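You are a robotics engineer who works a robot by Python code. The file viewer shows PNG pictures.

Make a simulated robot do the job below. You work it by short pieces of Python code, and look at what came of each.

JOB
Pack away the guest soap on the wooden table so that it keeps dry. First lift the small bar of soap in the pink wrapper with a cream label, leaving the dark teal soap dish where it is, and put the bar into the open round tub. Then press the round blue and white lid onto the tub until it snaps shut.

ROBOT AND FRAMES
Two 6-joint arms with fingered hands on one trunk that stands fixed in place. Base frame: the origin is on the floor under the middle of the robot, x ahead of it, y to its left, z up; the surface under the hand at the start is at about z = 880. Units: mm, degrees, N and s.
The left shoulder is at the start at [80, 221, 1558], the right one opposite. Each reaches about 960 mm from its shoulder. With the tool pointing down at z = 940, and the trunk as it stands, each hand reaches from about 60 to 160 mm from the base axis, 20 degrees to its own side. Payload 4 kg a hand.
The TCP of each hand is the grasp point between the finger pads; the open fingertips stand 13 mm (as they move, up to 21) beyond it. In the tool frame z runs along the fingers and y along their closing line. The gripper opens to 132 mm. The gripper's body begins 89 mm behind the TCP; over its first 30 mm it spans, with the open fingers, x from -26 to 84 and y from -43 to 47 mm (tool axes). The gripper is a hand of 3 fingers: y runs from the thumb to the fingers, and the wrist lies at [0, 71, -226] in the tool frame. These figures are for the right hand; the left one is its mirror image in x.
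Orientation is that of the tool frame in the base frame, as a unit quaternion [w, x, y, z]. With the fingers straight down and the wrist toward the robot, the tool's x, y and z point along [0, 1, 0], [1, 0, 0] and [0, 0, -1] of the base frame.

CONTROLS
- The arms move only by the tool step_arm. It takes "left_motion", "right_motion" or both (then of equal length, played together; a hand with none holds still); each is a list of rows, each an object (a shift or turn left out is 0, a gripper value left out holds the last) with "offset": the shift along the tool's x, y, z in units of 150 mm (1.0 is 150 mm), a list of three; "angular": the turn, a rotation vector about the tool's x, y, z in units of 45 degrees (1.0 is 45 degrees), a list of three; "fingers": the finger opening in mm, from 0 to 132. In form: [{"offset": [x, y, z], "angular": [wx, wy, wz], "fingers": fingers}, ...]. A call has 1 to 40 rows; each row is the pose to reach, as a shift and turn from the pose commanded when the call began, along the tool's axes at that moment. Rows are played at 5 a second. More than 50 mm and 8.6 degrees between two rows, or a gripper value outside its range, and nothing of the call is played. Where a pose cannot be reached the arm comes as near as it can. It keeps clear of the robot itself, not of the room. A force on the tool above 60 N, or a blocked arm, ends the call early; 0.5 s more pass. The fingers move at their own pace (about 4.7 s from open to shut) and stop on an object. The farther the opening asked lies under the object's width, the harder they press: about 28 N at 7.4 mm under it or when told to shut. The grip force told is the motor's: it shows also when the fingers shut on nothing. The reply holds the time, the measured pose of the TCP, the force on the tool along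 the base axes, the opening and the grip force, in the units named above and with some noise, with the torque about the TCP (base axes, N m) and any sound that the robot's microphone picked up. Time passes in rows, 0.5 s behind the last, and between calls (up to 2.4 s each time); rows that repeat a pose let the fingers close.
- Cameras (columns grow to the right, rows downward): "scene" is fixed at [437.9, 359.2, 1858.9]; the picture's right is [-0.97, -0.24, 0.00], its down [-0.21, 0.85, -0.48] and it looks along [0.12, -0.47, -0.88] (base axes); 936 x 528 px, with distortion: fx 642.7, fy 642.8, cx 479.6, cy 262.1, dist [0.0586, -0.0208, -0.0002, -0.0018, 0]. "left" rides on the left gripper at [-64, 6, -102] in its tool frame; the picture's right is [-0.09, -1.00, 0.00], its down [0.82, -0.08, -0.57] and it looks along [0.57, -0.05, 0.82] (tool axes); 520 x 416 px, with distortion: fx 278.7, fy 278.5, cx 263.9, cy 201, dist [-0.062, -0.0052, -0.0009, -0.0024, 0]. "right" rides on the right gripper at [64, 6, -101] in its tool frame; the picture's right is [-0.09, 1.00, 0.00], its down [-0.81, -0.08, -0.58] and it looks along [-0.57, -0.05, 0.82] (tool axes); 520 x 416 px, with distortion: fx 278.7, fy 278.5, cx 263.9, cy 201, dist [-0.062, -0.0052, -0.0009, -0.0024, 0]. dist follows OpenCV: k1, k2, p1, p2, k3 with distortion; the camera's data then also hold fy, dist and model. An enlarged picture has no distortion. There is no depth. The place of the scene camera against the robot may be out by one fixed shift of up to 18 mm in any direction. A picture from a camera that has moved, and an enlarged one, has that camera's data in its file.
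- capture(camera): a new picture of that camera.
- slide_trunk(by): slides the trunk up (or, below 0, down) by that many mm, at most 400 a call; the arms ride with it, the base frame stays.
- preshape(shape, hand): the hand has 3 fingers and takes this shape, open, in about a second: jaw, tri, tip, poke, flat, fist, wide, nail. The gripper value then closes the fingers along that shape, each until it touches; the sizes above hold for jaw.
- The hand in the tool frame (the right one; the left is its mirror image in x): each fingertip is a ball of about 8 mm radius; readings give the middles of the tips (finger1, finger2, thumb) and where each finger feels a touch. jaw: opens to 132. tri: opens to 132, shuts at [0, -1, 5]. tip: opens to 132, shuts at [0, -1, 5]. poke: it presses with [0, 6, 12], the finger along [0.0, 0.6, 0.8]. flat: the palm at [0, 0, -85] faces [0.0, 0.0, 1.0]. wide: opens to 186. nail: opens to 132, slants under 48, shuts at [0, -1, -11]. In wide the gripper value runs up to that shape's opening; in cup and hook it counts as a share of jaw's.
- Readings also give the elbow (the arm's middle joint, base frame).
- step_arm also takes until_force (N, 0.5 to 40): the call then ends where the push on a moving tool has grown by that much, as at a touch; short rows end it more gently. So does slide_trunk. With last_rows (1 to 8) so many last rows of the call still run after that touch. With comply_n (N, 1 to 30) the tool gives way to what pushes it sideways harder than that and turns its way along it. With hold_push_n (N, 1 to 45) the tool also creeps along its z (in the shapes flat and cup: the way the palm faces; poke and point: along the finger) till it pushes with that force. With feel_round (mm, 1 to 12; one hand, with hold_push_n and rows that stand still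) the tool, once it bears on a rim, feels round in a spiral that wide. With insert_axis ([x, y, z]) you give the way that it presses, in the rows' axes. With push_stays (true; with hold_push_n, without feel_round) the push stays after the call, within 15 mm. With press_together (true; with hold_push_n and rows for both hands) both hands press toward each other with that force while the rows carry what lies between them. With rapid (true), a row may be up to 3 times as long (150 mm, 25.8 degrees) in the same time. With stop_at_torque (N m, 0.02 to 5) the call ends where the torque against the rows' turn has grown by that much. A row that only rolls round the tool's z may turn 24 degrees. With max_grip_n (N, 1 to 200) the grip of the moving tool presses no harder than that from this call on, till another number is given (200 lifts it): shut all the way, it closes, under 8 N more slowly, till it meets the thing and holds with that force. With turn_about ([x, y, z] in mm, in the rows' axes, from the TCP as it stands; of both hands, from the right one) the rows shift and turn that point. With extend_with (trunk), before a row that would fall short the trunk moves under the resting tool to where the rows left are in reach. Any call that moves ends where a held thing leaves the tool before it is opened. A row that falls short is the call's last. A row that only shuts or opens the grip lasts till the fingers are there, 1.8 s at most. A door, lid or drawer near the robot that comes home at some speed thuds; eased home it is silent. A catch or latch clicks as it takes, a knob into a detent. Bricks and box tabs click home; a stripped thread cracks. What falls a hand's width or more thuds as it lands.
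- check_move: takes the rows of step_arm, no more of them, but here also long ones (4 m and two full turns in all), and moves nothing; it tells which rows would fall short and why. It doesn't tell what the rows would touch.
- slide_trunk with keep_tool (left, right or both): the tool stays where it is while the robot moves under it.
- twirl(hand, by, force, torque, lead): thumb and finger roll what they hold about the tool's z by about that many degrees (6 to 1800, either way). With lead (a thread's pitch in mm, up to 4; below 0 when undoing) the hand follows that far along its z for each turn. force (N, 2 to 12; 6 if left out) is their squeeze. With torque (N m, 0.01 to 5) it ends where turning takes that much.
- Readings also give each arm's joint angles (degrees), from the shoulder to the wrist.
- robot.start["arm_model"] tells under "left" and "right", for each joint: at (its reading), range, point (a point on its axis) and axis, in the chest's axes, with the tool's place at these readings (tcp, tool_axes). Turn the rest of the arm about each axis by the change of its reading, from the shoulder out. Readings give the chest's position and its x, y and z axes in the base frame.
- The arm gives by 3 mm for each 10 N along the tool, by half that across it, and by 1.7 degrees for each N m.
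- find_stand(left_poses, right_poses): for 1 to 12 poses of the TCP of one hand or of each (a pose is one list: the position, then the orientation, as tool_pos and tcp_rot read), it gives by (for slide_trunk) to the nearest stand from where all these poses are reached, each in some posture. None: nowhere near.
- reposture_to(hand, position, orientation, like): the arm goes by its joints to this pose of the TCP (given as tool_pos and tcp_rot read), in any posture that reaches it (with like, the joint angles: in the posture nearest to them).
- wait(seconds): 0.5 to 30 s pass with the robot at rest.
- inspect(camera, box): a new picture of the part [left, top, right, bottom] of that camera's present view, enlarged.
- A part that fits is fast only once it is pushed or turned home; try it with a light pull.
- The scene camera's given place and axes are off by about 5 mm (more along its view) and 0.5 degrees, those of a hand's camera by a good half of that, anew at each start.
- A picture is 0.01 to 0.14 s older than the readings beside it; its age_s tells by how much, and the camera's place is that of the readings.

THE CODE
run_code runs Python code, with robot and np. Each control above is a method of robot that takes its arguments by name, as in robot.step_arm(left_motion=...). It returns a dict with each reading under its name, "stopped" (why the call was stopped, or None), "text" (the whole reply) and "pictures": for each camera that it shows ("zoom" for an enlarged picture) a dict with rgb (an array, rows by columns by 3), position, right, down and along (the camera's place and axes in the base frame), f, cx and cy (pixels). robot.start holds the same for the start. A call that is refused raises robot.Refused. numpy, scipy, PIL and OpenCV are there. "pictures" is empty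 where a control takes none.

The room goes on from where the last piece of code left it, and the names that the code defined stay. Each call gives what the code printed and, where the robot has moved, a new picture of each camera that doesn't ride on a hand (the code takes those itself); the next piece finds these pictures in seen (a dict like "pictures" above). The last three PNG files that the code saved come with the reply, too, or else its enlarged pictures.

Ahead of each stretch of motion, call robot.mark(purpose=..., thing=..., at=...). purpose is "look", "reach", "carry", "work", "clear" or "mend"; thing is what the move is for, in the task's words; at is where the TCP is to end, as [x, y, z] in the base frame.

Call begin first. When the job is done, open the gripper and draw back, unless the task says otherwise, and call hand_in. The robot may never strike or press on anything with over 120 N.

Request:
begin()

```text
The code runs in /workdir/runs/start0.
t: 0.0
left_tool_pos: [600.9, 219.8, 942.4]
left_tcp_rot: [-0.001, 0.706, 0.708, 0.0]
left_wrist_force: [0.2, -0.3, -0.3]
left_torque: [0.02, 0.01, 0.01]
left_gripper_width: 132.0
left_gripper_force: 0.0
left_shape: jaw
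left_fingertips: [[-11.7, 73.5, 4.9], [11.8, 73.8, 4.8], [0.0, -75.2, 4.2]]
left_joint angles: [0.0, 38.9, 0.0, 36.8, 0.0, -115.7, 0.0]
left_elbow: [346.5, 219.1, 1291.5]
right_tool_pos: [437.2, -637.7, 941.4]
right_tcp_rot: [-0.001, 0.707, 0.707, 0.001]
right_wrist_force: [0.2, -0.4, -0.2]
right_torque: [0.0, -0.01, -0.03]
right_gripper_width: 132.0
right_gripper_force: 0.1
right_shape: jaw
right_fingertips: [[12.1, 74.3, 4.8], [-12.3, 73.9, 5.5], [0.4, -74.9, 4.3]]
right_joint angles: [44.4, 41.5, 0.0, 32.0, -27.4, -102.8, -43.4]
right_elbow: [275.8, -414.3, 1300.1]
trunk travel left (down, up): [-811.0, 29.0]
chest position: [5.6, -1.8, 1558.6]
chest axes: [[1.0, 0.0, -0.0032], [0.0, 1.0, 0.0012], [0.0032, -0.0012, 1.0]]
at 0 s; pictures: scene
```

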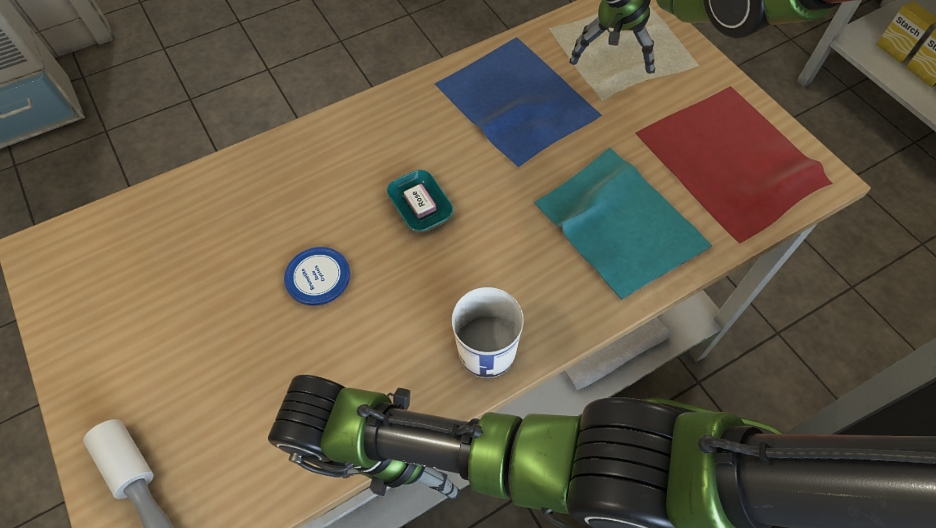

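```python
from PIL import Image
import cv2
print(robot.start.keys())
p=robot.start['pictures']['scene']
print({k:v for k,v in p.items() if k!='rgb'})
print(robot.start['arm_model'])
Z={}
for n,b in dict(soap=[370,155,470,245],tub=[430,275,550,390],lid=[270,235,365,315]).items():
    r=robot.inspect(camera='scene',box=b)
    z=r['pictures']['zoom'];Z[n]=z
    print({k:v for k,v in z.items() if k!='rgb'},z['rgb'].shape)
    Image.fromarray(z['rgb']).save(n+'.png')
```

```text
dict_keys(['stopped', 'text', 't', 'left_tool_pos', 'left_tcp_rot', 'left_wrist_force', 'left_torque', 'left_gripper_width', 'left_gripper_force', 'left_shape', 'left_fingertips', 'left_joint angles', 'left_elbow', 'right_tool_pos', 'right_tcp_rot', 'right_wrist_force', 'right_torque', 'right_gripper_width', 'right_gripper_force', 'right_shape', 'right_fingertips', 'right_joint angles', 'right_elbow', 'trunk travel left (down, up)', 'chest position', 'chest axes', 'pictures', 'arm_model'])
{'position': array([ 437.9,  359.2, 1858.9]), 'right': array([-0.9705, -0.241 ,  0.    ]), 'down': array([-0.2109,  0.8492, -0.4841]), 'along': array([ 0.1167, -0.4698, -0.875 ]), 'f': 642.7, 'cx': 479.6, 'cy': 262.1, 'fy': 642.8, 'dist': array([ 0.0586, -0.0208, -0.0002, -0.0018,  0.    ]), 'model': 'radial', 'age_s': 0.109}
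{'left': {'at': [0.02, 38.94, 0.0, 36.83, -0.01, -115.67, -0.03], 'range': [[-107.0, 107.0], [-66.0, 124.0], [0.0, 0.0], [2.0, 147.0], [-164.0, 164.0], [-115.0, 115.0], [-172.0, 172.0]], 'point': [[74.8, 222.8, 103.7], [75.1, 222.7, 0.1], [146.1, 222.6, -87.2], [341.2, 222.4, -266.8], [438.1, 222.4, -330.2], [663.7, 222.4, -386.6], [619.0, 222.3, -440.5]], 'axis': [[-0.0032, 0.0012, 1.0], [0.0003, -1.0, 0.0012], [0.0, 0.0, 0.0], [0.0003, -1.0, 0.0012], [-0.9701, 0.0, 0.2426], [0.0003, -1.0, 0.001], [0.6389, 0.0009, 0.7693]], 'slides': [False, False, False, False, False, False, False], 'tcp': [594.2, 222.1, -612.6], 'tool_axes': [[0.0001, 1.0, -0.0013], [1.0, -0.0001, 0.0051], [0.0051, -0.0013, -1.0]]}, 'right': {'at': [44.35, 41.49, 0.0, 32.0, -27.36, -102.79, -43.41], 'range': [[-107.0, 107.0], [-66.0, 124.0], [0.0, 0.0], [2.0, 147.0], [-164.0, 164.0], [-115.0, 115.0], [-172.0, 172.0]], 'point': [[74.8, -218.9, 104.2], [75.1, -219.0, 0.6], [128.6, -271.2, -83.4], [273.9, -412.8, -254.3], [341.4, -478.7, -321.5], [501.0, -634.7, -386.9], [456.3, -634.7, -440.8]], 'axis': [[0.0032, -0.0012, -1.0], [-0.6991, -0.7151, -0.0014], [0.0, 0.0, 0.0], [-0.6991, -0.7151, -0.0014], [0.6865, -0.6706, -0.2813], [-0.5289, -0.7259, 0.4397], [-0.6387, -0.0008, -0.7695]], 'slides': [False, False, False, False, False, False, False], 'tcp': [431.5, -634.9, -612.9], 'tool_axes': [[0.0001, 1.0, -0.0011], [1.0, 0.0, 0.0053], [0.0053, -0.0011, -1.0]]}}
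{'position': array([ 437.9,  359.2, 1858.9]), 'right': array([-0.9705, -0.241 ,  0.    ]), 'down': array([-0.2109,  0.8492, -0.4841]), 'along': array([ 0.1167, -0.4698, -0.875 ]), 'f': 3758.7, 'cx': 815.6, 'cy': 625.1, 'age_s': 0.109} (526, 936, 3)
{'position': array([ 437.9,  359.2, 1858.9]), 'right': array([-0.9705, -0.241 ,  0.    ]), 'down': array([-0.2109,  0.8492, -0.4841]), 'along': array([ 0.1167, -0.4698, -0.875 ]), 'f': 2945.9, 'cx': 420.1, 'cy': -59.2, 'age_s': 0.109} (526, 936, 3)
{'position': array([ 437.9,  359.2, 1858.9]), 'right': array([-0.9705, -0.241 ,  0.    ]), 'down': array([-0.2109,  0.8492, -0.4841]), 'along': array([ 0.1167, -0.4698, -0.875 ]), 'f': 4236.3, 'cx': 1529.7, 'cy': 177.8, 'age_s': 0.109} (526, 936, 3)
at 0 s; pictures: soap.png, tub.png, lid.png
```

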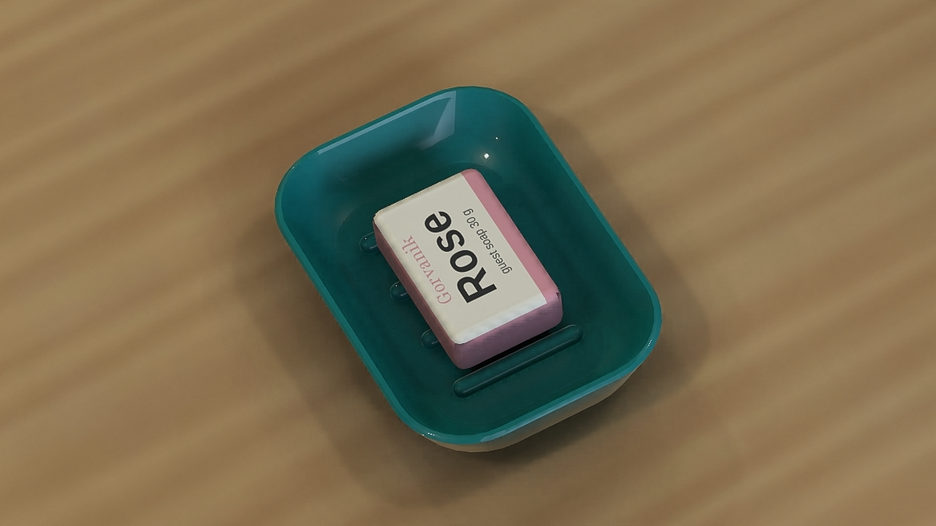

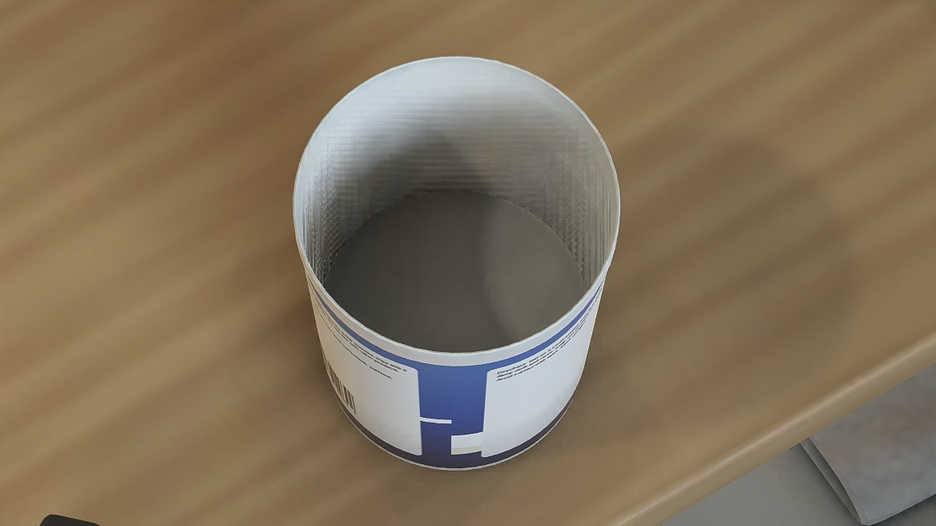

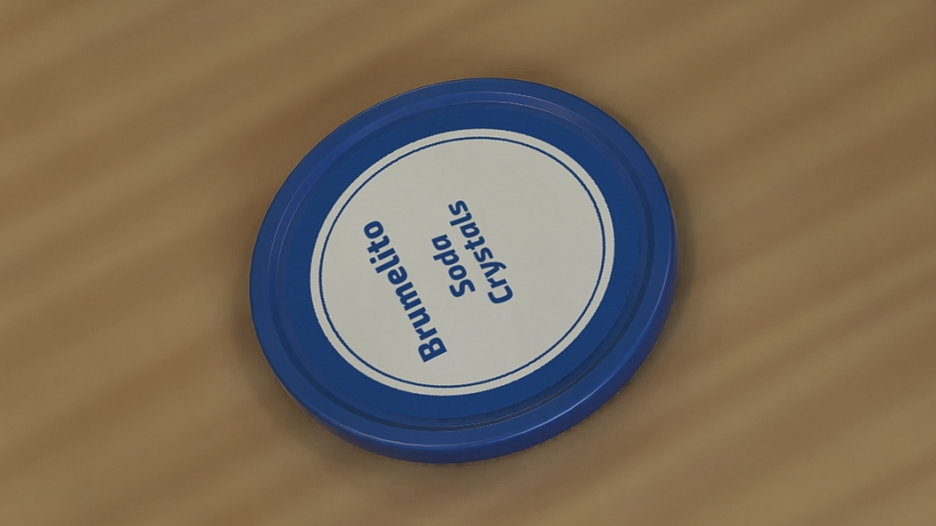

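```python
from scipy.spatial.transform import Rotation as Rot, Slerp
from scipy.optimize import least_squares
def ray(p,uv):
    uv=np.array(uv,float).reshape(-1,2)
    K=np.array([[p['f'],0,p['cx']],[0,p.get('fy',p['f']),p['cy']],[0,0,1]])
    d=np.array(p.get('dist',np.zeros(5)),float)
    n=cv2.undistortPoints(uv.reshape(-1,1,2),K,d).reshape(-1,2)
    v=n[:,:1]*p['right']+n[:,1:]*p['down']+p['along']
    return v/np.linalg.norm(v,axis=1,keepdims=True)
def onz(p,uv,z):
    v=ray(p,uv);o=np.array(p['position'])
    return o+v*((z-o[2])/v[:,2:])
def proj(p,X):
    X=np.array(X,float).reshape(-1,3)-p['position']
    c=np.c_[X@p['right'],X@p['down'],X@p['along']]
    K=np.array([[p['f'],0,p['cx']],[0,p.get('fy',p['f']),p['cy']],[0,0,1]])
    d=np.array(p.get('dist',np.zeros(5)),float)
    return cv2.projectPoints(c,np.zeros(3),np.zeros(3),K,d)[0].reshape(-1,2)
def circ(P):
    A=np.c_[2*P[:,:2],np.ones(len(P))];s=np.linalg.lstsq(A,(P[:,:2]**2).sum(1),rcond=None)[0]
    r=np.sqrt(s[2]+s[0]**2+s[1]**2)
    return s[:2].round(1),round(r,1),np.round(np.std(np.linalg.norm(P[:,:2]-s[:2],axis=1)),2)
np.set_printoptions(suppress=True,precision=2)
rim=[(293,205),(455,56),(620,205),(450,353),(330,112),(580,105),(560,322),(340,309)]
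for z in (960,980,1000): print(z,circ(onz(Z['tub'],rim,z)))
print('base',circ(onz(Z['tub'],[(455,470),(400,460),(350,423),(520,455),(565,412),(330,385),(582,375)],880)))
print('lid',circ(onz(Z['lid'],[(250,280),(480,78),(672,215),(430,447),(330,130),(600,112),(630,352),(300,390)],889)))
print('soap',onz(Z['soap'],[(372,213),(474,166),(561,296),(456,346)],905))
print('dish',onz(Z['soap'],[(275,205),(310,150),(450,88),(520,98),(660,305),(635,370),(480,442),(410,425)],905))
H0={}
for c in ('left','right'):
    H0[c]=robot.capture(camera=c)['pictures'][c]
    Image.fromarray(H0[c]['rgb']).resize((1040,832)).save(c+'.png')
    print({k:v for k,v in H0[c].items() if k!='rgb'})
```

```text
960 (array([522. , -30.5]), np.float64(54.2), np.float64(0.33))
980 (array([520.1, -21.9]), np.float64(53.0), np.float64(0.33))
1000 (array([518.2, -13.2]), np.float64(51.8), np.float64(0.32))
base (array([517.6, -11. ]), np.float64(46.2), np.float64(0.21))
lid (array([830. , -72.2]), np.float64(54.0), np.float64(0.57))
soap [[ 733.1  -261.08  905.  ]
 [ 707.58 -285.75  905.  ]
 [ 668.07 -245.52  905.  ]
 [ 693.94 -220.38  905.  ]]
dish [[ 763.1  -256.73  905.  ]
 [ 758.95 -279.29  905.  ]
 [ 723.46 -312.82  905.  ]
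 [ 700.98 -314.39  905.  ]
 [ 637.93 -249.61  905.  ]
 [ 639.12 -225.11  905.  ]
 [ 677.24 -189.39  905.  ]
 [ 699.23 -190.07  905.  ]]
{'position': array([ 607.2,  155.4, 1043.6]), 'right': array([-1.  , -0.09,  0.  ]), 'down': array([-0.08,  0.81,  0.58]), 'along': array([-0.05,  0.57, -0.82]), 'f': 278.7, 'cx': 263.9, 'cy': 201.0, 'fy': 278.5, 'dist': array([-0.06, -0.01, -0.  , -0.  ,  0.  ]), 'model': 'radial', 'age_s': 0.033}
{'position': array([ 444.9, -573. , 1043.1]), 'right': array([ 1.  , -0.09, -0.  ]), 'down': array([-0.08, -0.82,  0.57]), 'along': array([-0.05, -0.57, -0.82]), 'f': 278.7, 'cx': 263.9, 'cy': 201.0, 'fy': 278.5, 'dist': array([-0.06, -0.01, -0.  , -0.  ,  0.  ]), 'model': 'radial', 'age_s': 0.055}
at 0 s; pictures: left.png, right.png
```

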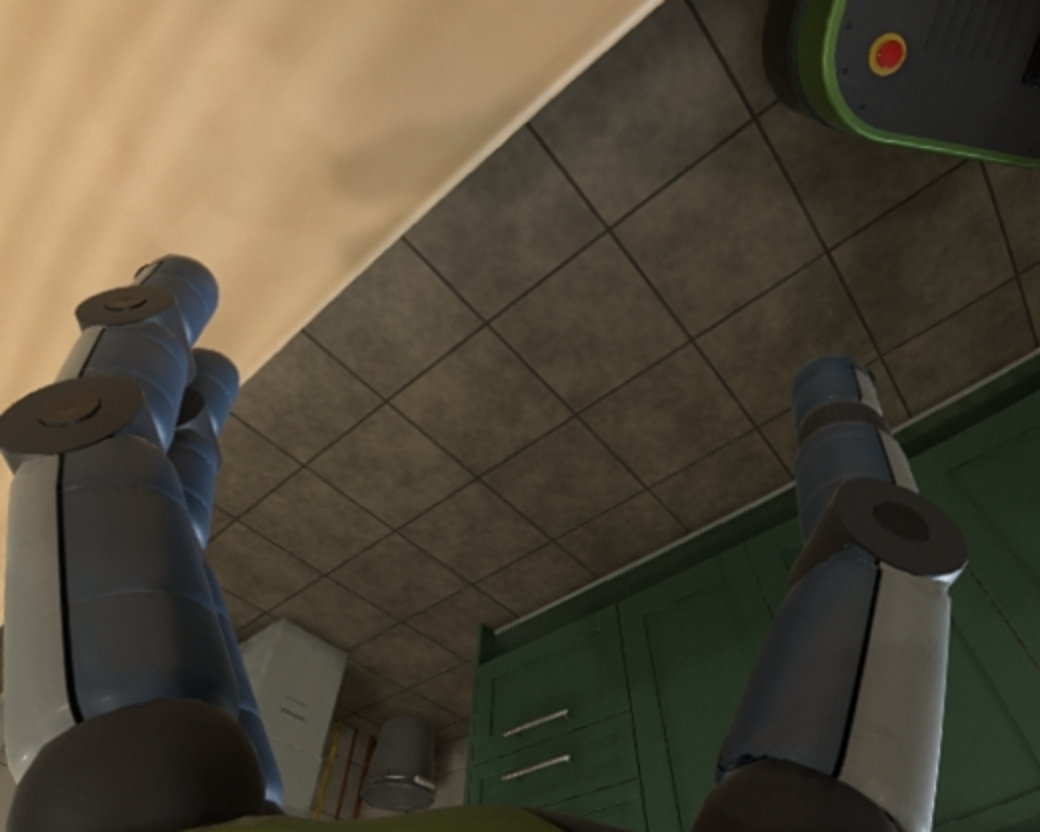

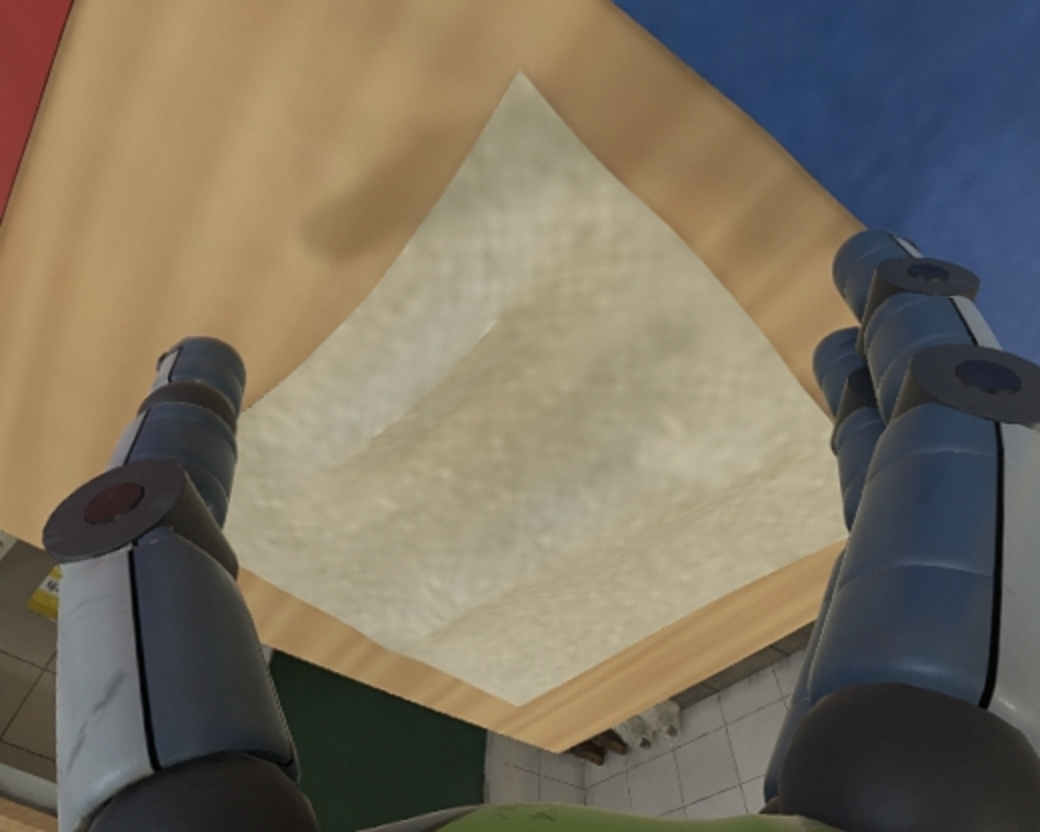

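```python
for n,b in dict(rh=[540,0,710,105],lh=[360,440,480,510]).items():
    r=robot.inspect(camera='scene',box=b)
    z=r['pictures']['zoom'];Z[n]=z
def Rq(q): return Rot.from_quat([q[1],q[2],q[3],q[0]])
def qR(R):
    q=R.as_quat();return [q[3],q[0],q[1],q[2]]
S=robot.start
def tips(S,h): return np.array(S[h+'_tool_pos'])+Rq(S[h+'_tcp_rot']).apply(S[h+'_fingertips'])
for n,h in (('rh','right'),('lh','left')):
    im=Z[n]['rgb'].copy()
    T=tips(S,h)
    for X,u in zip(T,proj(Z[n],T)):
        rr=8*Z[n]['f']/((X-Z[n]['position'])@Z[n]['along'])
        cv2.circle(im,tuple(int(round(a)) for a in u),int(rr),(255,0,0),1)
        print(n,u,rr)
    Image.fromarray(im).save(n+'.png')
AM=S['arm_model']
def fk(h,q,chest=np.array(S['chest position']),CA=np.array(S['chest axes'])):
    m=AM[h];R=Rot.identity();t=np.zeros(3);pts=[]
    for i in range(7):
        a=np.array(m['axis'][i]);p=np.array(m['point'][i])
        pts.append(R.apply(p)+t)
        if np.linalg.norm(a)<.5: continue
        Ri=Rot.from_rotvec(a/np.linalg.norm(a)*np.radians(q[i]-m['at'][i]))
        t=t+R.apply(p-Ri.apply(p));R=R*Ri
    P=R.apply(m['tcp'])+t
    Rt=R*Rot.from_matrix(np.array(m['tool_axes']).T)
    C=Rot.from_matrix(CA.T)
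    return C.apply(P)+chest,C*Rt,C.apply(np.array(pts))+chest
def Rdown(yaw):
    a=np.radians(yaw);y=np.array([np.cos(a),np.sin(a),0]);z=np.array([0,0,-1.])
    return Rot.from_matrix(np.c_[np.cross(y,z),y,z])
def ik(h,P,R,q0,dz=0):
    idx=[0,1,3,4,5,6];rg=np.array(AM[h]['range'])[idx]
    ch=np.array(S['chest position'])+[0,0,dz]
    def full(x):
        q=np.zeros(7);q[idx]=x;return q
    def f(x):
        p,r,_=fk(h,full(x),ch);return np.r_[p-P,300*(r*R.inv()).as_rotvec()]
    s=least_squares(f,np.clip(np.array(q0)[idx],rg[:,0]+.01,rg[:,1]-.01),bounds=(rg[:,0],rg[:,1]),max_nfev=60)
    return full(s.x),np.linalg.norm(s.fun)
print(fk('right',S['right_joint angles'])[0])
for name,P in (('soap',[700,-253,900]),('tub',[518,-11,940]),('tubhi',[518,-11,1050]),('lid',[830,-72,893])):
  for dz in (-150,-300):
    for h,yaws in (('right',(45,90,135,160,-90,-135)),('left',(-90,-135,-160,90,135))):
        if h=='left' and name=='soap': continue
        for yaw in yaws:
            q=np.array(S[h+'_joint angles'])
            for y in np.linspace(0,yaw,4): q,e=ik(h,np.array(P),Rdown(y),q,dz)
            print(name,dz,h,yaw,q.round(0),round(e,1))
```

```text
rh [160.   282.02] 20.334458718305054
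rh [171.83 240.65] 20.1439543515461
rh [542.97 326.67] 20.532403826206238
lh [-125.85  104.15] 43.15649222567181
lh [-171.    230.53] 43.69394174898358
lh [630.76 366.93] 44.30554309936245
[ 434.72 -636.46  943.7 ]
soap -150 right 45 [  -2.   61.    0.   12.  -27. -103.  -42.] 4.7
soap -150 right 90 [ -4.  65.   0.   2. -41. -78. -73.] 29.1
soap -150 right 135 [  -2.   64.    0.    2.  -39.  -52. -112.] 68.5
soap -150 right 160 [   1.   64.    0.    2.  -22.  -38. -147.] 82.5
soap -150 right -90 [ 10.  65.   0.   2.  40. -81.  69.] 23.6
soap -150 right -135 [  9.  64.   0.   2.  41. -55. 106.] 64.0
soap -300 right 45 [  -2.   78.    0.    2.  -28. -112.  -47.] 27.9
soap -300 right 90 [ -4.  77.   0.   2. -40. -91. -83.] 65.8
soap -300 right 135 [  -2.   77.    0.    2.  -33.  -67. -123.] 106.6
soap -300 right 160 [   1.   78.    0.    2.  -16.  -56. -155.] 120.8
soap -300 right -90 [  9.  77.   0.   2.  39. -94.  79.] 60.1
soap -300 right -135 [  9.  77.   0.   2.  35. -70. 117.] 102.0
tub -150 right 45 [ -28.   65.    0.    2.  -12. -115.  -18.] 90.6
tub -150 right 90 [ -33.   65.    0.    2.  -33. -104.  -55.] 114.0
tub -150 right 135 [-35.  64.   0.   2. -42. -82. -89.] 154.5
tub -150 right 160 [ -34.   64.    0.    2.  -38.  -67. -112.] 177.5
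tub -150 right -90 [-17.  64.   0.   2.  42. -78.  94.] 160.5
tub -150 right -135 [-21.  64.   0.   2.  22. -53. 146.] 195.0
tub -150 left -90 [ -35.   65.    0.    2.  -32. -104.  -53.] 105.2
tub -150 left -135 [-37.  64.   0.   2. -42. -83. -87.] 145.2
tub -150 left -160 [ -36.   64.    0.    2.  -39.  -68. -109.] 168.4
tub -150 left 90 [-19.  64.   0.   2.  42. -76.  96.] 155.6
tub -150 left 135 [-24.  65.   0.   2.  20. -52. 149.] 188.7
tub -300 right 45 [ -26.   74.    0.    2.  -14. -115.  -24.] 165.1
tub -300 right 90 [ -32.   78.    0.    2.  -36. -115.  -65.] 151.4
tub -300 right 135 [ -34.   78.    0.    2.  -40.  -96. -101.] 191.1
tub -300 right 160 [ -33.   79.    0.    2.  -34.  -83. -123.] 213.5
tub -300 right -90 [-17.  78.   0.   2.  39. -93. 106.] 197.0
tub -300 right -135 [-22.  80.   0.   2.  17. -72. 154.] 230.1
tub -300 left -90 [ -34.   78.    0.    2.  -35. -115.  -63.] 142.3
tub -300 left -135 [-36.  78.   0.   2. -40. -97. -99.] 181.3
tub -300 left -160 [ -35.   79.    0.    2.  -34.  -84. -121.] 204.0
tub -300 left 90 [-20.  79.   0.   2.  39. -91. 108.] 191.5
tub -300 left 135 [-25.  80.   0.   2.  15. -71. 157.] 223.3
tubhi -150 right 45 [ -27.   72.    0.    2.  -13. -115.  -22.] 143.9
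tubhi -150 right 90 [ -33.   74.    0.    2.  -35. -115.  -62.] 143.1
tubhi -150 right 135 [-34.  74.   0.   2. -40. -93. -98.] 184.1
tubhi -150 right 160 [ -33.   75.    0.    2.  -35.  -79. -121.] 206.8
tubhi -150 right -90 [-17.  74.   0.   2.  40. -89. 103.] 190.1
tubhi -150 right -135 [-22.  75.   0.   2.  18. -68. 152.] 223.8
tubhi -150 left -90 [ -35.   75.    0.    2.  -34. -115.  -60.] 133.8
tubhi -150 left -135 [-36.  75.   0.   2. -41. -93. -96.] 174.4
tubhi -150 left -160 [ -35.   75.    0.    2.  -35.  -80. -118.] 197.4
tubhi -150 left 90 [-20.  75.   0.   2.  39. -87. 105.] 184.7
tubhi -150 left 135 [-25.  76.   0.   2.  16. -66. 155.] 217.1
tubhi -300 right 45 [ -25.   83.    0.    2.  -16. -115.  -30.] 219.3
tubhi -300 right 90 [ -30.   87.    0.    2.  -38. -115.  -75.] 174.7
tubhi -300 right 135 [ -33.   90.    0.    2.  -40. -105. -109.] 199.0
tubhi -300 right 160 [ -32.   90.    0.    2.  -32.  -93. -130.] 220.3
tubhi -300 right -90 [ -18.   90.    0.    2.   39. -102.  114.] 204.7
tubhi -300 right -135 [-22.  91.   0.   2.  16. -84. 158.] 235.6
tubhi -300 left -90 [ -32.   87.    0.    2.  -37. -115.  -73.] 166.7
tubhi -300 left -135 [ -36.   90.    0.    2.  -40. -105. -107.] 189.0
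tubhi -300 left -160 [ -34.   90.    0.    2.  -33.  -93. -128.] 210.7
tubhi -300 left 90 [ -21.   90.    0.    2.   38. -100.  116.] 198.8
tubhi -300 left 135 [-25.  91.   0.   2.  14. -82. 160.] 228.5
lid -150 right 45 [-14.  64.   0.  12. -20. -97. -30.] 120.7
lid -150 right 90 [-16.  63.   0.  12. -38. -79. -65.] 90.1
lid -150 right 135 [ -16.   62.    0.   12.  -42.  -54. -100.] 51.4
lid -150 right 160 [ -14.   61.    0.   12.  -33.  -40. -126.] 34.7
lid -150 right -90 [ -6.  62.   0.  12.  42. -67.  81.] 70.5
lid -150 right -135 [ -8.  61.   0.  12.  35. -41. 123.] 36.1
lid -150 left -90 [-26.  64.   0.  12. -35. -81. -57.] 129.1
lid -150 left -135 [-26.  62.   0.  12. -43. -57. -90.] 91.2
lid -150 left -160 [ -25.   62.    0.   12.  -39.  -43. -113.] 72.7
lid -150 left 90 [-17.  63.   0.  12.  43. -59.  88.] 93.1
lid -150 left 135 [-19.  62.   0.  12.  28. -34. 136.] 63.6
lid -300 right 45 [ -14.   75.    0.   12.  -21. -110.  -34.] 90.0
lid -300 right 90 [-16.  74.   0.  12. -38. -91. -72.] 57.0
lid -300 right 135 [ -16.   73.    0.   12.  -37.  -66. -109.] 15.6
lid -300 right 160 [ -14.   78.    0.    2.  -29.  -49. -133.] 0.0
lid -300 right -90 [ -6.  73.   0.  12.  40. -79.  90.] 36.0
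lid -300 right -135 [ -8.  76.   0.   6.  29. -52. 131.] 0.0
lid -300 left -90 [-26.  74.   0.  12. -36. -93. -63.] 97.4
lid -300 left -135 [-26.  73.   0.  12. -40. -69. -99.] 56.4
lid -300 left -160 [ -25.   73.    0.   12.  -33.  -55. -123.] 36.5
lid -300 left 90 [-17.  73.   0.  12.  40. -70.  97.] 58.5
lid -300 left 135 [-19.  73.   0.  12.  22. -47. 145.] 26.7
at 0 s; pictures: rh.png, lh.png
```

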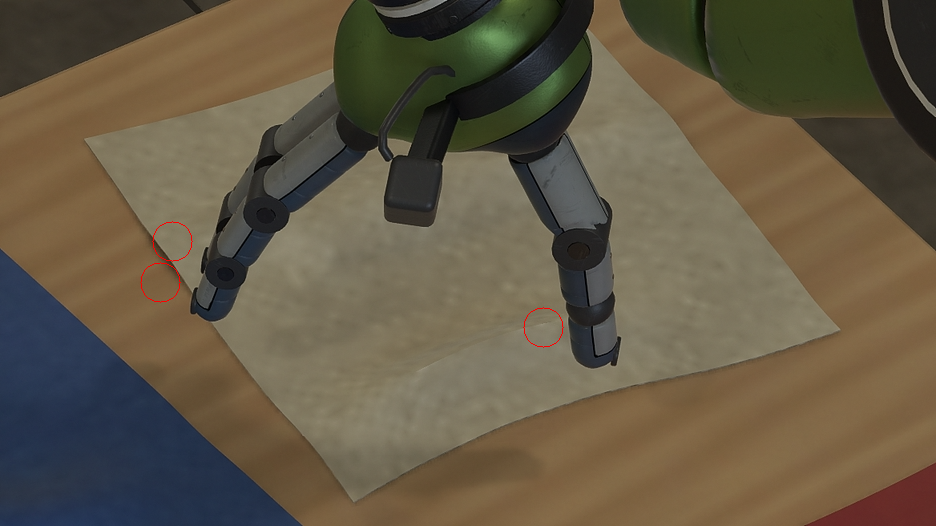

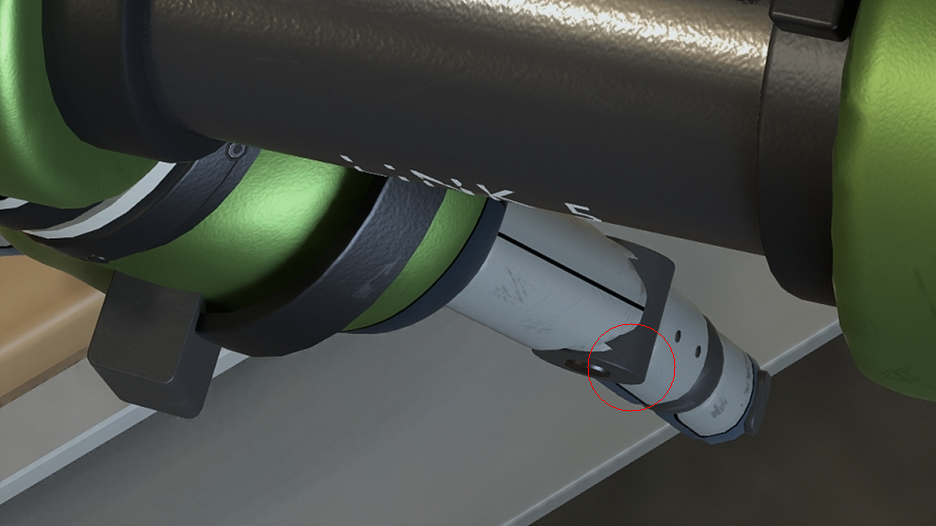

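```python
obs=[(Z['rh'],tips(S,'right')[0],(213,301)),(Z['rh'],tips(S,'right')[2],(592,347)),(Z['lh'],tips(S,'left')[2],(715,400))]
def corr(p,x):
    q=dict(p);R=Rot.from_rotvec(np.radians(x[3:6]))
    q['position']=np.array(p['position'])+x[:3]
    for k in ('right','down','along'): q[k]=R.apply(p[k])
    return q
def calib():
    def f(x):
        e=[x[:3]/10,x[3:]/0.4]
        for p,X,u in obs:
            s=((X-p['position'])@p['along'])/p['f']
            e.append((proj(corr(p,x),X)[0]-u)*s/0.8)
        return np.concatenate(e)
    s=least_squares(f,np.zeros(6));print(s.x,s.fun);return s.x
XC=calib()
def tri(rs):
    A=np.zeros((3,3));b=np.zeros(3)
    for p,u in rs:
        v=ray(p,u)[0];M=np.eye(3)-np.outer(v,v);A+=M;b+=M@p['position']
    X=np.linalg.solve(A,b)
    return X,[round(float(np.linalg.norm(np.cross(X-p['position'],ray(p,u)[0]))),2) for p,u in rs]
print(tri([(corr(Z['rh'],XC),(354,502)),(H0['right'],(260,35))]))
zt=corr(Z['tub'],XC);zs=corr(Z['soap'],XC);zl=corr(Z['lid'],XC)
for z in (990,1000,1010): print(z,circ(onz(zt,rim,z)))
print('base',circ(onz(zt,[(455,470),(400,460),(350,423),(520,455),(565,412),(330,385),(582,375)],880)))
print('lid',circ(onz(zl,[(250,280),(480,78),(672,215),(430,447),(330,130),(600,112),(630,352),(300,390)],889)))
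P=onz(zs,[(372,213),(474,166),(561,296),(456,346)],902);print('soap',P,P.mean(0))
def ik(h,P,R,q0,dz=0):
    idx=[0,1,3,4,5,6];rg=np.array(AM[h]['range'])[idx];rg[2,0]=14
    ch=np.array(S['chest position'])+[0,0,dz]
    def full(x):
        q=np.zeros(7);q[idx]=x;return q
    def f(x):
        p,r,_=fk(h,full(x),ch);return np.r_[p-P,300*(r*R.inv()).as_rotvec()]
    s=least_squares(f,np.clip(np.array(q0)[idx],rg[:,0]+.01,rg[:,1]-.01),bounds=(rg[:,0],rg[:,1]),max_nfev=30)
    return full(s.x),np.linalg.norm(s.fun)
for name,P in (('soap',[718,-255,900]),('soaphi',[718,-255,1000]),('tub',[535,-13,940]),('tubhi',[535,-13,1050]),('lid',[848,-75,893])):
  for dz in (0,-150,-300,-400):
    for h,yaws in (('right',(45,135,170,-135,-160)),):
        for yaw in yaws:
            q=np.array([0,50,0,50,-30*np.sign(yaw),-70,-yaw*.8])
            q,e=ik(h,np.array(P),Rdown(yaw),q,dz)
            print(name,dz,h,yaw,q.round(0),round(e,1))
```

```text
[12.23 -0.96  3.14 -0.04 -0.18  0.34] [ 1.22 -0.1   0.31 -0.1  -0.45  0.84 -1.16  0.17  1.04 -0.05  0.03 -0.16]
(array([ 441.01, -582.77,  887.5 ]), [1.18, 1.18])
990 (array([536.7, -20.2]), np.float64(52.6), np.float64(0.31))
1000 (array([535.7, -15.9]), np.float64(52.0), np.float64(0.3))
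1010 (array([534.7, -11.5]), np.float64(51.4), np.float64(0.3))
base (array([535.4, -13.5]), np.float64(46.3), np.float64(0.21))
lid (array([849.7, -73.6]), np.float64(54.3), np.float64(0.59))
soap [[ 754.37 -265.88  902.  ]
 [ 728.77 -290.84  902.  ]
 [ 688.67 -250.43  902.  ]
 [ 714.61 -224.99  902.  ]] [ 721.61 -258.04  902.  ]
soap 0 right 45 [ -1.  50.   0.  14. -26. -87. -37.] 74.3
soap 0 right 135 [  -1.   47.    0.   14.  -46.  -40. -103.] 7.9
soap 0 right 170 [   2.   39.    0.   28.  -11.  -28. -164.] 0.0
soap 0 right -135 [  8.  47.   0.  14.  47. -44.  97.] 12.0
soap 0 right -160 [  6.  43.   0.  21.  33. -31. 131.] 0.0
soap -150 right 45 [  -1.   61.    0.   14.  -27. -102.  -43.] 17.9
soap -150 right 135 [  -2.   34.    0.   63.  -30.  -70. -130.] 0.0
soap -150 right 170 [   2.   31.    0.   69.   -6.  -60. -171.] 0.0
soap -150 right -135 [  8.  36.   0.  61.  33. -73. 124.] 0.0
soap -150 right -160 [  6.  32.   0.  67.  18. -63. 151.] 0.0
soap -300 right 45 [  -1.   72.    0.   14.  -29. -115.  -50.] 18.0
soap -300 right 135 [  -2.   40.    0.   79.  -28.  -89. -140.] 0.0
soap -300 right 170 [   2.   37.    0.   84.   -6.  -81. -172.] 6.0
soap -300 right -135 [  8.  41.   0.  77.  31. -91. 135.] 0.0
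soap -300 right -160 [  6.  38.   0.  83.  16. -84. 158.] 0.0
soap -400 right 45 [  -0.   79.    0.   14.  -32. -115.  -57.] 60.8
soap -400 right 135 [  -2.   48.    0.   83.  -28.  -99. -146.] 0.0
soap -400 right 170 [   2.   45.    0.   88.   -6.  -93. -172.] 12.1
soap -400 right -135 [   8.   48.    0.   81.   32. -101.  141.] 0.0
soap -400 right -160 [  6.  46.   0.  86.  16. -95. 161.] 0.0
soaphi 0 right 45 [ -1.  57.   0.  14. -27. -97. -41.] 34.3
soaphi 0 right 135 [  -2.   35.    0.   53.  -32.  -62. -125.] 0.0
soaphi 0 right 170 [   2.   31.    0.   60.   -6.  -52. -170.] 0.0
soaphi 0 right -135 [  8.  36.   0.  51.  35. -65. 118.] 0.0
soaphi 0 right -160 [  6.  32.   0.  58.  20. -55. 148.] 0.0
soaphi -150 right 45 [  -1.   65.    0.   22.  -29. -115.  -49.] 5.6
soaphi -150 right 135 [  -2.   37.    0.   75.  -28.  -83. -137.] 0.0
soaphi -150 right 170 [   2.   34.    0.   80.   -6.  -75. -172.] 2.9
soaphi -150 right -135 [  8.  38.   0.  73.  31. -85. 132.] 0.0
soaphi -150 right -160 [  6.  35.   0.  79.  17. -77. 156.] 0.0
soaphi -300 right 45 [  -0.   79.    0.   14.  -32. -115.  -57.] 60.8
soaphi -300 right 135 [  -2.   48.    0.   83.  -28.  -99. -146.] 0.0
soaphi -300 right 170 [   2.   45.    0.   88.   -6.  -93. -172.] 12.1
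soaphi -300 right -135 [   8.   48.    0.   81.   32. -101.  141.] 0.0
soaphi -300 right -160 [  6.  46.   0.  86.  16. -95. 161.] 0.0
soaphi -400 right 45 [   0.   86.    0.   14.  -34. -115.  -63.] 98.9
soaphi -400 right 135 [  -2.   58.    0.   82.  -29. -107. -150.] 0.0
soaphi -400 right 170 [   2.   55.    0.   87.   -5. -103. -172.] 17.2
soaphi -400 right -135 [   8.   58.    0.   80.   33. -109.  146.] 0.0
soaphi -400 right -160 [   6.   56.    0.   86.   17. -104.  164.] 0.0
tub 0 right 45 [ -27.   35.    0.   42.  -13. -115.  -19.] 7.7
tub 0 right 135 [-33.  16.   0.  74. -39. -81. -99.] 0.0
tub 0 right 170 [ -30.   10.    0.   82.  -28.  -62. -133.] 0.0
tub 0 right -135 [-21.   8.   0.  84.  18. -56. 151.] 0.0
tub 0 right -160 [-20.   7.   0.  84.   8. -51. 172.] 41.9
tub -150 right 45 [ -27.   59.    0.   14.  -13. -115.  -21.] 91.5
tub -150 right 135 [ -33.   18.    0.   96.  -40. -100. -115.] 0.0
tub -150 right 170 [ -30.   13.    0.  103.  -24.  -84. -145.] 0.0
tub -150 right -135 [-21.  11.   0. 105.  15. -79. 158.] 0.0
tub -150 right -160 [-20.  10.   0. 106.   6. -75. 172.] 53.8
tub -300 right 45 [ -25.   68.    0.   14.  -15. -115.  -28.] 180.0
tub -300 right 135 [ -32.   28.    0.  107.  -44. -115. -130.] 9.0
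tub -300 right 170 [ -30.   24.    0.  114.  -25. -105. -154.] 0.0
tub -300 right -135 [ -21.   23.    0.  116.   15. -102.  165.] 0.0
tub -300 right -160 [ -23.   23.    0.  118.    0. -100.  172.] 60.9
tub -400 right 45 [ -24.   76.    0.   14.  -18. -115.  -34.] 232.5
tub -400 right 135 [ -33.   35.    0.  109.  -50. -115. -139.] 55.8
tub -400 right 170 [ -30.   35.    0.  116.  -28. -115. -160.] 9.7
tub -400 right -135 [ -21.   35.    0.  118.   17. -115.  169.] 1.3
tub -400 right -160 [ -26.   35.    0.  120.   -7. -115.  172.] 56.0
tubhi 0 right 45 [ -27.   57.    0.   14.  -13. -115.  -19.] 70.3
tubhi 0 right 135 [ -33.   16.    0.   91.  -39.  -96. -111.] 0.0
tubhi 0 right 170 [ -30.   11.    0.   99.  -25.  -78. -142.] 0.0
tubhi 0 right -135 [-21.  10.   0. 100.  16. -73. 157.] 0.0
tubhi 0 right -160 [-20.   8.   0. 101.   7. -69. 172.] 50.8
tubhi -150 right 45 [ -25.   65.    0.   14.  -15. -115.  -26.] 156.9
tubhi -150 right 135 [ -33.   25.    0.  105.  -43. -113. -126.] 0.0
tubhi -150 right 170 [ -30.   20.    0.  112.  -25.  -99. -152.] 0.0
tubhi -150 right -135 [-21.  19.   0. 114.  15. -96. 163.] 0.0
tubhi -150 right -160 [-22.  18.   0. 115.   2. -93. 172.] 60.2
tubhi -300 right 45 [ -24.   76.    0.   14.  -18. -115.  -35.] 237.2
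tubhi -300 right 135 [ -33.   36.    0.  109.  -50. -115. -139.] 60.0
tubhi -300 right 170 [ -30.   36.    0.  116.  -28. -115. -161.] 15.1
tubhi -300 right -135 [ -21.   36.    0.  118.   17. -115.  169.] 7.0
tubhi -300 right -160 [ -26.   36.    0.  120.   -7. -115.  172.] 55.5
tubhi -400 right 45 [ -23.   85.    0.   14.  -22. -115.  -43.] 278.7
tubhi -400 right 135 [ -36.   47.    0.  107.  -59. -115. -149.] 94.7
tubhi -400 right 170 [ -32.   47.    0.  113.  -33. -115. -166.] 63.7
tubhi -400 right -135 [ -20.   46.    0.  115.   20. -115.  172.] 59.4
tubhi -400 right -160 [ -28.   46.    0.  116.  -11. -115.  172.] 75.5
lid 0 right 45 [-13.  54.   0.  14. -20. -83. -26.] 185.0
lid 0 right 135 [-14.  51.   0.  14. -49. -42. -89.] 124.8
lid 0 right 170 [ -12.   50.    0.   14.  -36.  -22. -129.] 107.3
lid 0 right -135 [ -8.  50.   0.  14.  46. -29. 109.] 112.5
lid 0 right -160 [-10.  50.   0.  14.  20. -18. 154.] 104.8
lid -150 right 45 [-13.  63.   0.  14. -20. -97. -30.] 133.4
lid -150 right 135 [ -15.   61.    0.   14.  -42.  -53. -101.] 64.4
lid -150 right 170 [ -13.   60.    0.   14.  -25.  -35. -142.] 43.8
lid -150 right -135 [ -8.  61.   0.  14.  34. -41. 123.] 49.9
lid -150 right -160 [-10.  60.   0.  14.  12. -31. 162.] 40.8
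lid -300 right 45 [ -13.   74.    0.   14.  -22. -109.  -35.] 103.1
lid -300 right 135 [ -15.   72.    0.   14.  -37.  -65. -110.] 28.8
lid -300 right 170 [ -13.   72.    0.   14.  -19.  -49. -150.] 6.6
lid -300 right -135 [ -8.  72.   0.  14.  28. -54. 132.] 13.2
lid -300 right -160 [-10.  72.   0.  14.   9. -47. 166.] 3.4
lid -400 right 45 [ -13.   81.    0.   14.  -23. -115.  -38.] 95.6
lid -400 right 135 [ -15.   80.    0.   14.  -35.  -73. -115.] 18.8
lid -400 right 170 [ -13.   75.    0.   25.  -16.  -63. -155.] 0.0
lid -400 right -135 [ -8.  80.   0.  14.  26. -63. 137.] 3.1
lid -400 right -160 [-10.  73.   0.  30.   7. -63. 169.] 0.0
at 0 s; pictures: none, as the robot has not moved
```

```python
def pose(S,h='right'): return np.array(S[h+'_tool_pos'],float),Rq(S[h+'_tcp_rot'])
def totool(S,X,h='right'):
    P,R=pose(S,h);return R.inv().apply(np.array(X)-P)
zr=corr(Z['rh'],XC)
for n,a,b in (('dip',(226,274),(928,272)),('pip',(265,215),(987,376)),('th',(579,250),(113,502))):
    X,e=tri([(zr,a),(H0['right'],(b[0]/2-.25,b[1]/2-.25))]);print(n,totool(S,X),e)
sc=corr(S['pictures']['scene'],XC)
E=onz(sc,[(868,186),(600,345),(500,403),(290,526)],882);print(E,E[:,0]-E[:,1])
for dz in (-120,-170,-220,-270):
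    for P in ([535,-13,925],[535,-13,1010],[535,-13,1050],[721,-258,900]):
        q,e=ik('right',np.array(P),Rdown(-135),[0,40,0,70,25,-70,130],dz)
        print(dz,P,q.round(0),round(e,1),fk('right',q,np.array(S['chest position'])+[0,0,dz])[2][3])
for yaw in (-135,-145,-155):
    print(yaw,robot.find_stand(right_poses=[[850,-74,895]+qR(Rdown(yaw))])['text'])
def rows_for(P0,R0,Ps,Rs,fs=None):
    out=[]
    for i,(P,R) in enumerate(zip(Ps,Rs)):
        d=dict(offset=(R0.inv().apply(np.array(P)-P0)/150).tolist(),angular=(np.degrees((R0.inv()*R).as_rotvec())/45).tolist())
        if fs is not None: d['fingers']=float(fs[i] if np.ndim(fs) else fs)
        out.append(d)
    return out
def ease(n,a=0.25):
    t=np.arange(1,n+1)/n;v=1/(1-a)
    return np.where(t<a,v*t*t/(2*a),np.where(t>1-a,1-v*(1-t)**2/(2*a),v*(t-a/2)))
def bez(C,s):
    from math import comb
    C=np.array(C,float);k=len(C)-1;t=np.linspace(0,1,400)
    B=sum(comb(k,i)*((1-t)**(k-i)*t**i)[:,None]*C[i] for i in range(k+1))
    L=np.r_[0,np.cumsum(np.linalg.norm(np.diff(B,axis=0),axis=1))]
    if L[-1]<1e-6: return np.repeat(C[:1],len(s),0)
    return np.c_[[np.interp(s*L[-1],L,B[:,j]) for j in range(3)]].T
def path(S,h,ctrl,R1,n,f=None,P0R0=None):
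    P0,R0=P0R0 if P0R0 is not None else pose(S,h);s=ease(n)
    Ps=bez([P0]+list(ctrl),s)
    if R1 is None: R1=R0
    rv=(R1*R0.inv()).as_rotvec()
    Rs=[Rot.from_rotvec(rv*x)*R0 for x in s]
    return rows_for(P0,R0,Ps,Rs,f)
rr=path(S,'right',[[500,-560,1020],[721,-258,1000]],Rdown(-135.4),24,46)
ll=path(S,'left',[[560,420,942]],Rdown(22),24)
print(robot.check_move(right_motion=rr,left_motion=ll)['text'])
z=robot.inspect(camera='scene',box=[700,200,936,528])
```

```text
dip [ 26.62  68.6  -21.75] [1.52, 1.52]
pip [ 26.21  58.1  -51.65] [2.18, 2.18]
th [ 12.5  -57.78 -48.16] [2.53, 2.53]
[[ -63.51 -497.    882.  ]
 [ 359.6   -67.09  882.  ]
 [ 494.71   66.14  882.  ]
 [ 740.41  307.94  882.  ]] [433.49 426.69 428.57 432.47]
-120 [535, -13, 925] [-21.   9.   0. 100.  16. -72. 157.] 0.0 [ 172.33 -185.03 1074.86]
-120 [535, -13, 1010] [-21.  14.   0. 109.  15. -85. 160.] 0.0 [ 197.58 -175.17 1083.3 ]
-120 [535, -13, 1050] [-21.  17.   0. 112.  15. -91. 162.] 0.0 [ 214.86 -168.42 1090.41]
-120 [721, -258, 900] [  8.  37.   0.  54.  34. -68. 120.] 0.0 [ 332.39 -257.96 1160.63]
-170 [535, -13, 925] [-21.  12.   0. 106.  15. -80. 159.] 0.0 [ 185.2  -180.   1028.88]
-170 [535, -13, 1010] [-21.  18.   0. 113.  15. -93. 162.] 0.0 [ 219.66 -166.55 1042.58]
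-170 [535, -13, 1050] [-21.  21.   0. 115.  15. -99. 164.] 0.0 [ 240.5  -158.41 1053.11]
-170 [721, -258, 900] [  8.  36.   0.  63.  32. -75. 125.] 0.0 [ 331.   -257.76 1109.35]
-220 [535, -13, 925] [-21.  15.   0. 110.  15. -88. 161.] 0.0 [ 203.69 -172.78  985.68]
-220 [535, -13, 1010] [ -21.   22.    0.  116.   15. -100.  164.] 0.0 [ 246.08 -156.24 1006.24]
-220 [535, -13, 1050] [ -21.   27.    0.  117.   16. -106.  166.] 0.0 [ 269.47 -147.1  1020.92]
-220 [721, -258, 900] [  8.  37.   0.  69.  31. -81. 129.] 0.0 [ 336.11 -258.51 1064.11]
-270 [535, -13, 925] [-21.  19.   0. 114.  15. -95. 163.] 0.0 [ 227.18 -163.61  946.17]
-270 [535, -13, 1010] [ -21.   28.    0.  118.   16. -107.  166.] 0.0 [ 275.53 -144.74  975.17]
-270 [535, -13, 1050] [ -21.   33.    0.  118.   16. -113.  168.] 0.0 [ 300.15 -135.13  994.51]
-270 [721, -258, 900] [  8.  40.   0.  74.  31. -87. 133.] 0.0 [ 345.88 -259.95 1023.75]
-135 by: None
-145 by: None
-155 by: None
left hand would fall short: row 5, 6, 7, 8, 9, 10, 11, 12, 13, 14, 15, 16, 17, 18, 19 (row 5: joint 5 at its end (1 is at the shoulder); short by 10.0 mm and 1.0 degrees; another posture of the arm reaches the last pose; with extend_with the robot looks for a place from which the rows are in reach)
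right hand would fall short: row 6, 7, 8, 9, 10, 11, 12, 13, 14, 15, 16 (row 6: joint 5 at its end (1 is at the shoulder); short by 20.0 mm and 6.0 degrees; another posture of the arm reaches the last pose; with extend_with the robot looks for a place from which the rows are in reach)
left fingertips at the last pose, as now bent (base frame): [[631.0, 438.0, 938.0], [622.0, 460.0, 938.0], [488.0, 393.0, 939.0]]
right fingertips at the last pose, as now bent (base frame): [[675.0, -316.0, 996.0], [659.0, -299.0, 995.0], [773.0, -203.0, 996.0]]
at 0 s; pictures: scene, 013_zoom.png
```

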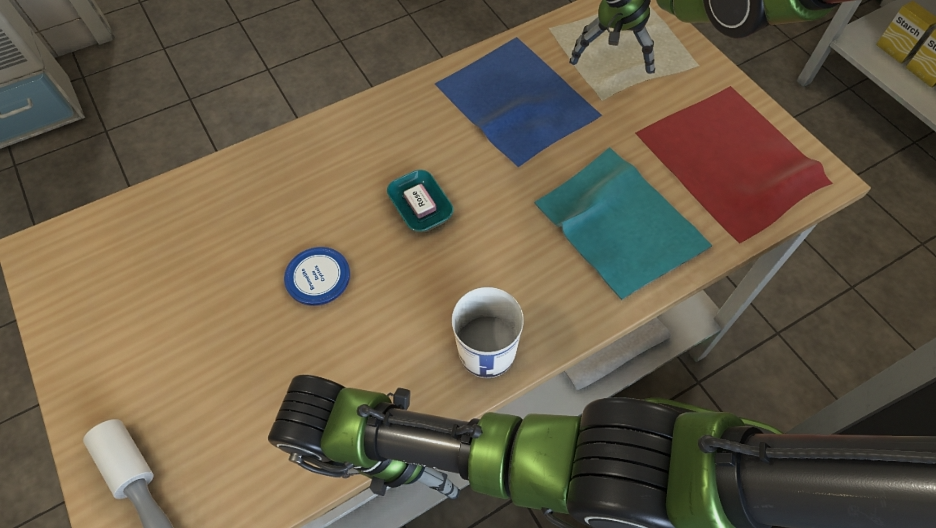

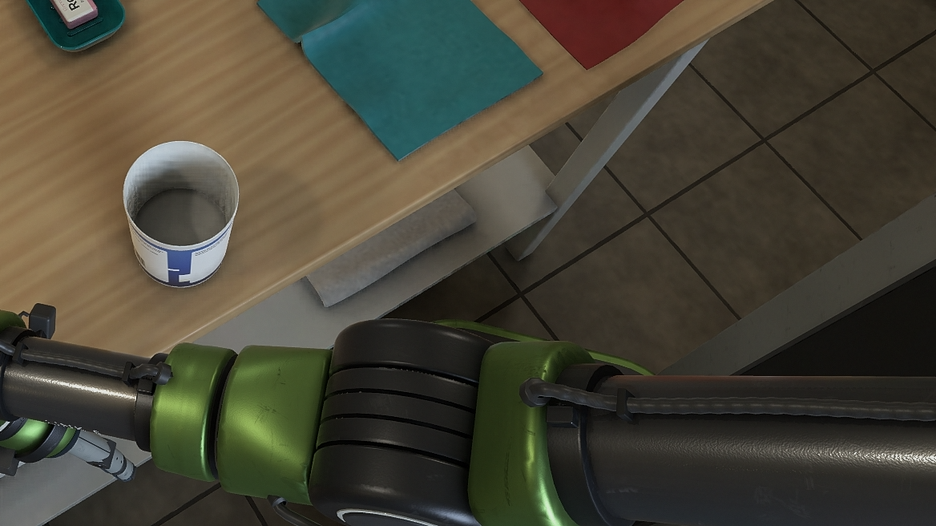

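```python
import time
t0=time.time()
for x in (850,835,820,800):
    print(x,[(yaw,robot.find_stand(right_poses=[[x,-74,895]+qR(Rdown(yaw))])['text']) for yaw in (-135,-160,150,170,180,190)],time.time()-t0)
print([(yaw,robot.find_stand(left_poses=[[850,-74,895]+qR(Rdown(yaw))])['text']) for yaw in (135,160,180)])
for dz in (-300,-350,-400,-450,-500):
    for yaw,q0 in ((-150,[0,60,0,50,25,-70,130]),(-160,[0,60,0,50,25,-70,130]),(170,[0,60,0,50,-25,-70,-130]),(180,[0,60,0,50,-25,-70,-130])):
        q,e=ik('right',np.array([850,-74,895]),Rdown(yaw),q0,dz);print(dz,yaw,q.round(0),round(e,1))
```

```text
850 [(-135, 'by: None'), (-160, 'by: None'), (150, 'by: None'), (170, 'by: None'), (180, 'by: None'), (190, 'by: None')] 0.8521318435668945
835 [(-135, 'by: None'), (-160, 'by: None'), (150, 'by: None'), (170, 'by: None'), (180, 'by: None'), (190, 'by: None')] 1.6448373794555664
820 [(-135, 'by: None'), (-160, 'by: None'), (150, 'by: None'), (170, 'by: None'), (180, 'by: None'), (190, 'by: None')] 2.525712728500366
800 [(-135, 'by: -400.0'), (-160, 'by: -400.0'), (150, 'by: -400.0'), (170, 'by: -400.0'), (180, 'by: -400.0'), (190, 'by: None')] 3.407755136489868
[(135, 'by: None'), (160, 'by: None'), (180, 'by: None')]
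-300 -150 [ -9.  72.   0.  14.  18. -49. 152.] 7.4
-300 -160 [-10.  72.   0.  14.   9. -47. 166.] 4.8
-300 170 [ -13.   72.    0.   14.  -19.  -49. -150.] 8.0
-300 180 [ -12.   72.    0.   14.  -10.  -47. -164.] 5.1
-350 -150 [ -9.  76.   0.  14.  17. -53. 153.] 1.0
-350 -160 [-10.  73.   0.  21.   8. -55. 168.] 0.0
-350 170 [ -13.   76.    0.   14.  -18.  -54. -151.] 1.6
-350 180 [ -12.   73.    0.   20.   -9.  -54. -165.] 0.0
-400 -150 [ -9.  76.   0.  23.  15. -62. 156.] 0.0
-400 -160 [-10.  74.   0.  28.   7. -62. 169.] 0.0
-400 170 [ -13.   77.    0.   22.  -16.  -62. -154.] 0.0
-400 180 [ -12.   74.    0.   27.   -9.  -62. -167.] 0.0
-450 -150 [ -9.  79.   0.  24.  15. -66. 158.] 0.0
-450 -160 [-10.  77.   0.  29.   7. -66. 169.] 0.0
-450 170 [ -13.   80.    0.   23.  -16.  -66. -156.] 0.0
-450 180 [ -12.   78.    0.   28.   -8.  -67. -168.] 0.0
-500 -150 [ -9.  86.   0.  20.  14. -68. 158.] 0.0
-500 -160 [-10.  83.   0.  25.   7. -69. 170.] 0.0
-500 170 [ -13.   87.    0.   17.  -16.  -67. -156.] 0.0
-500 180 [ -12.   83.    0.   25.   -8.  -69. -168.] 0.0
at 0 s; pictures: scene
```

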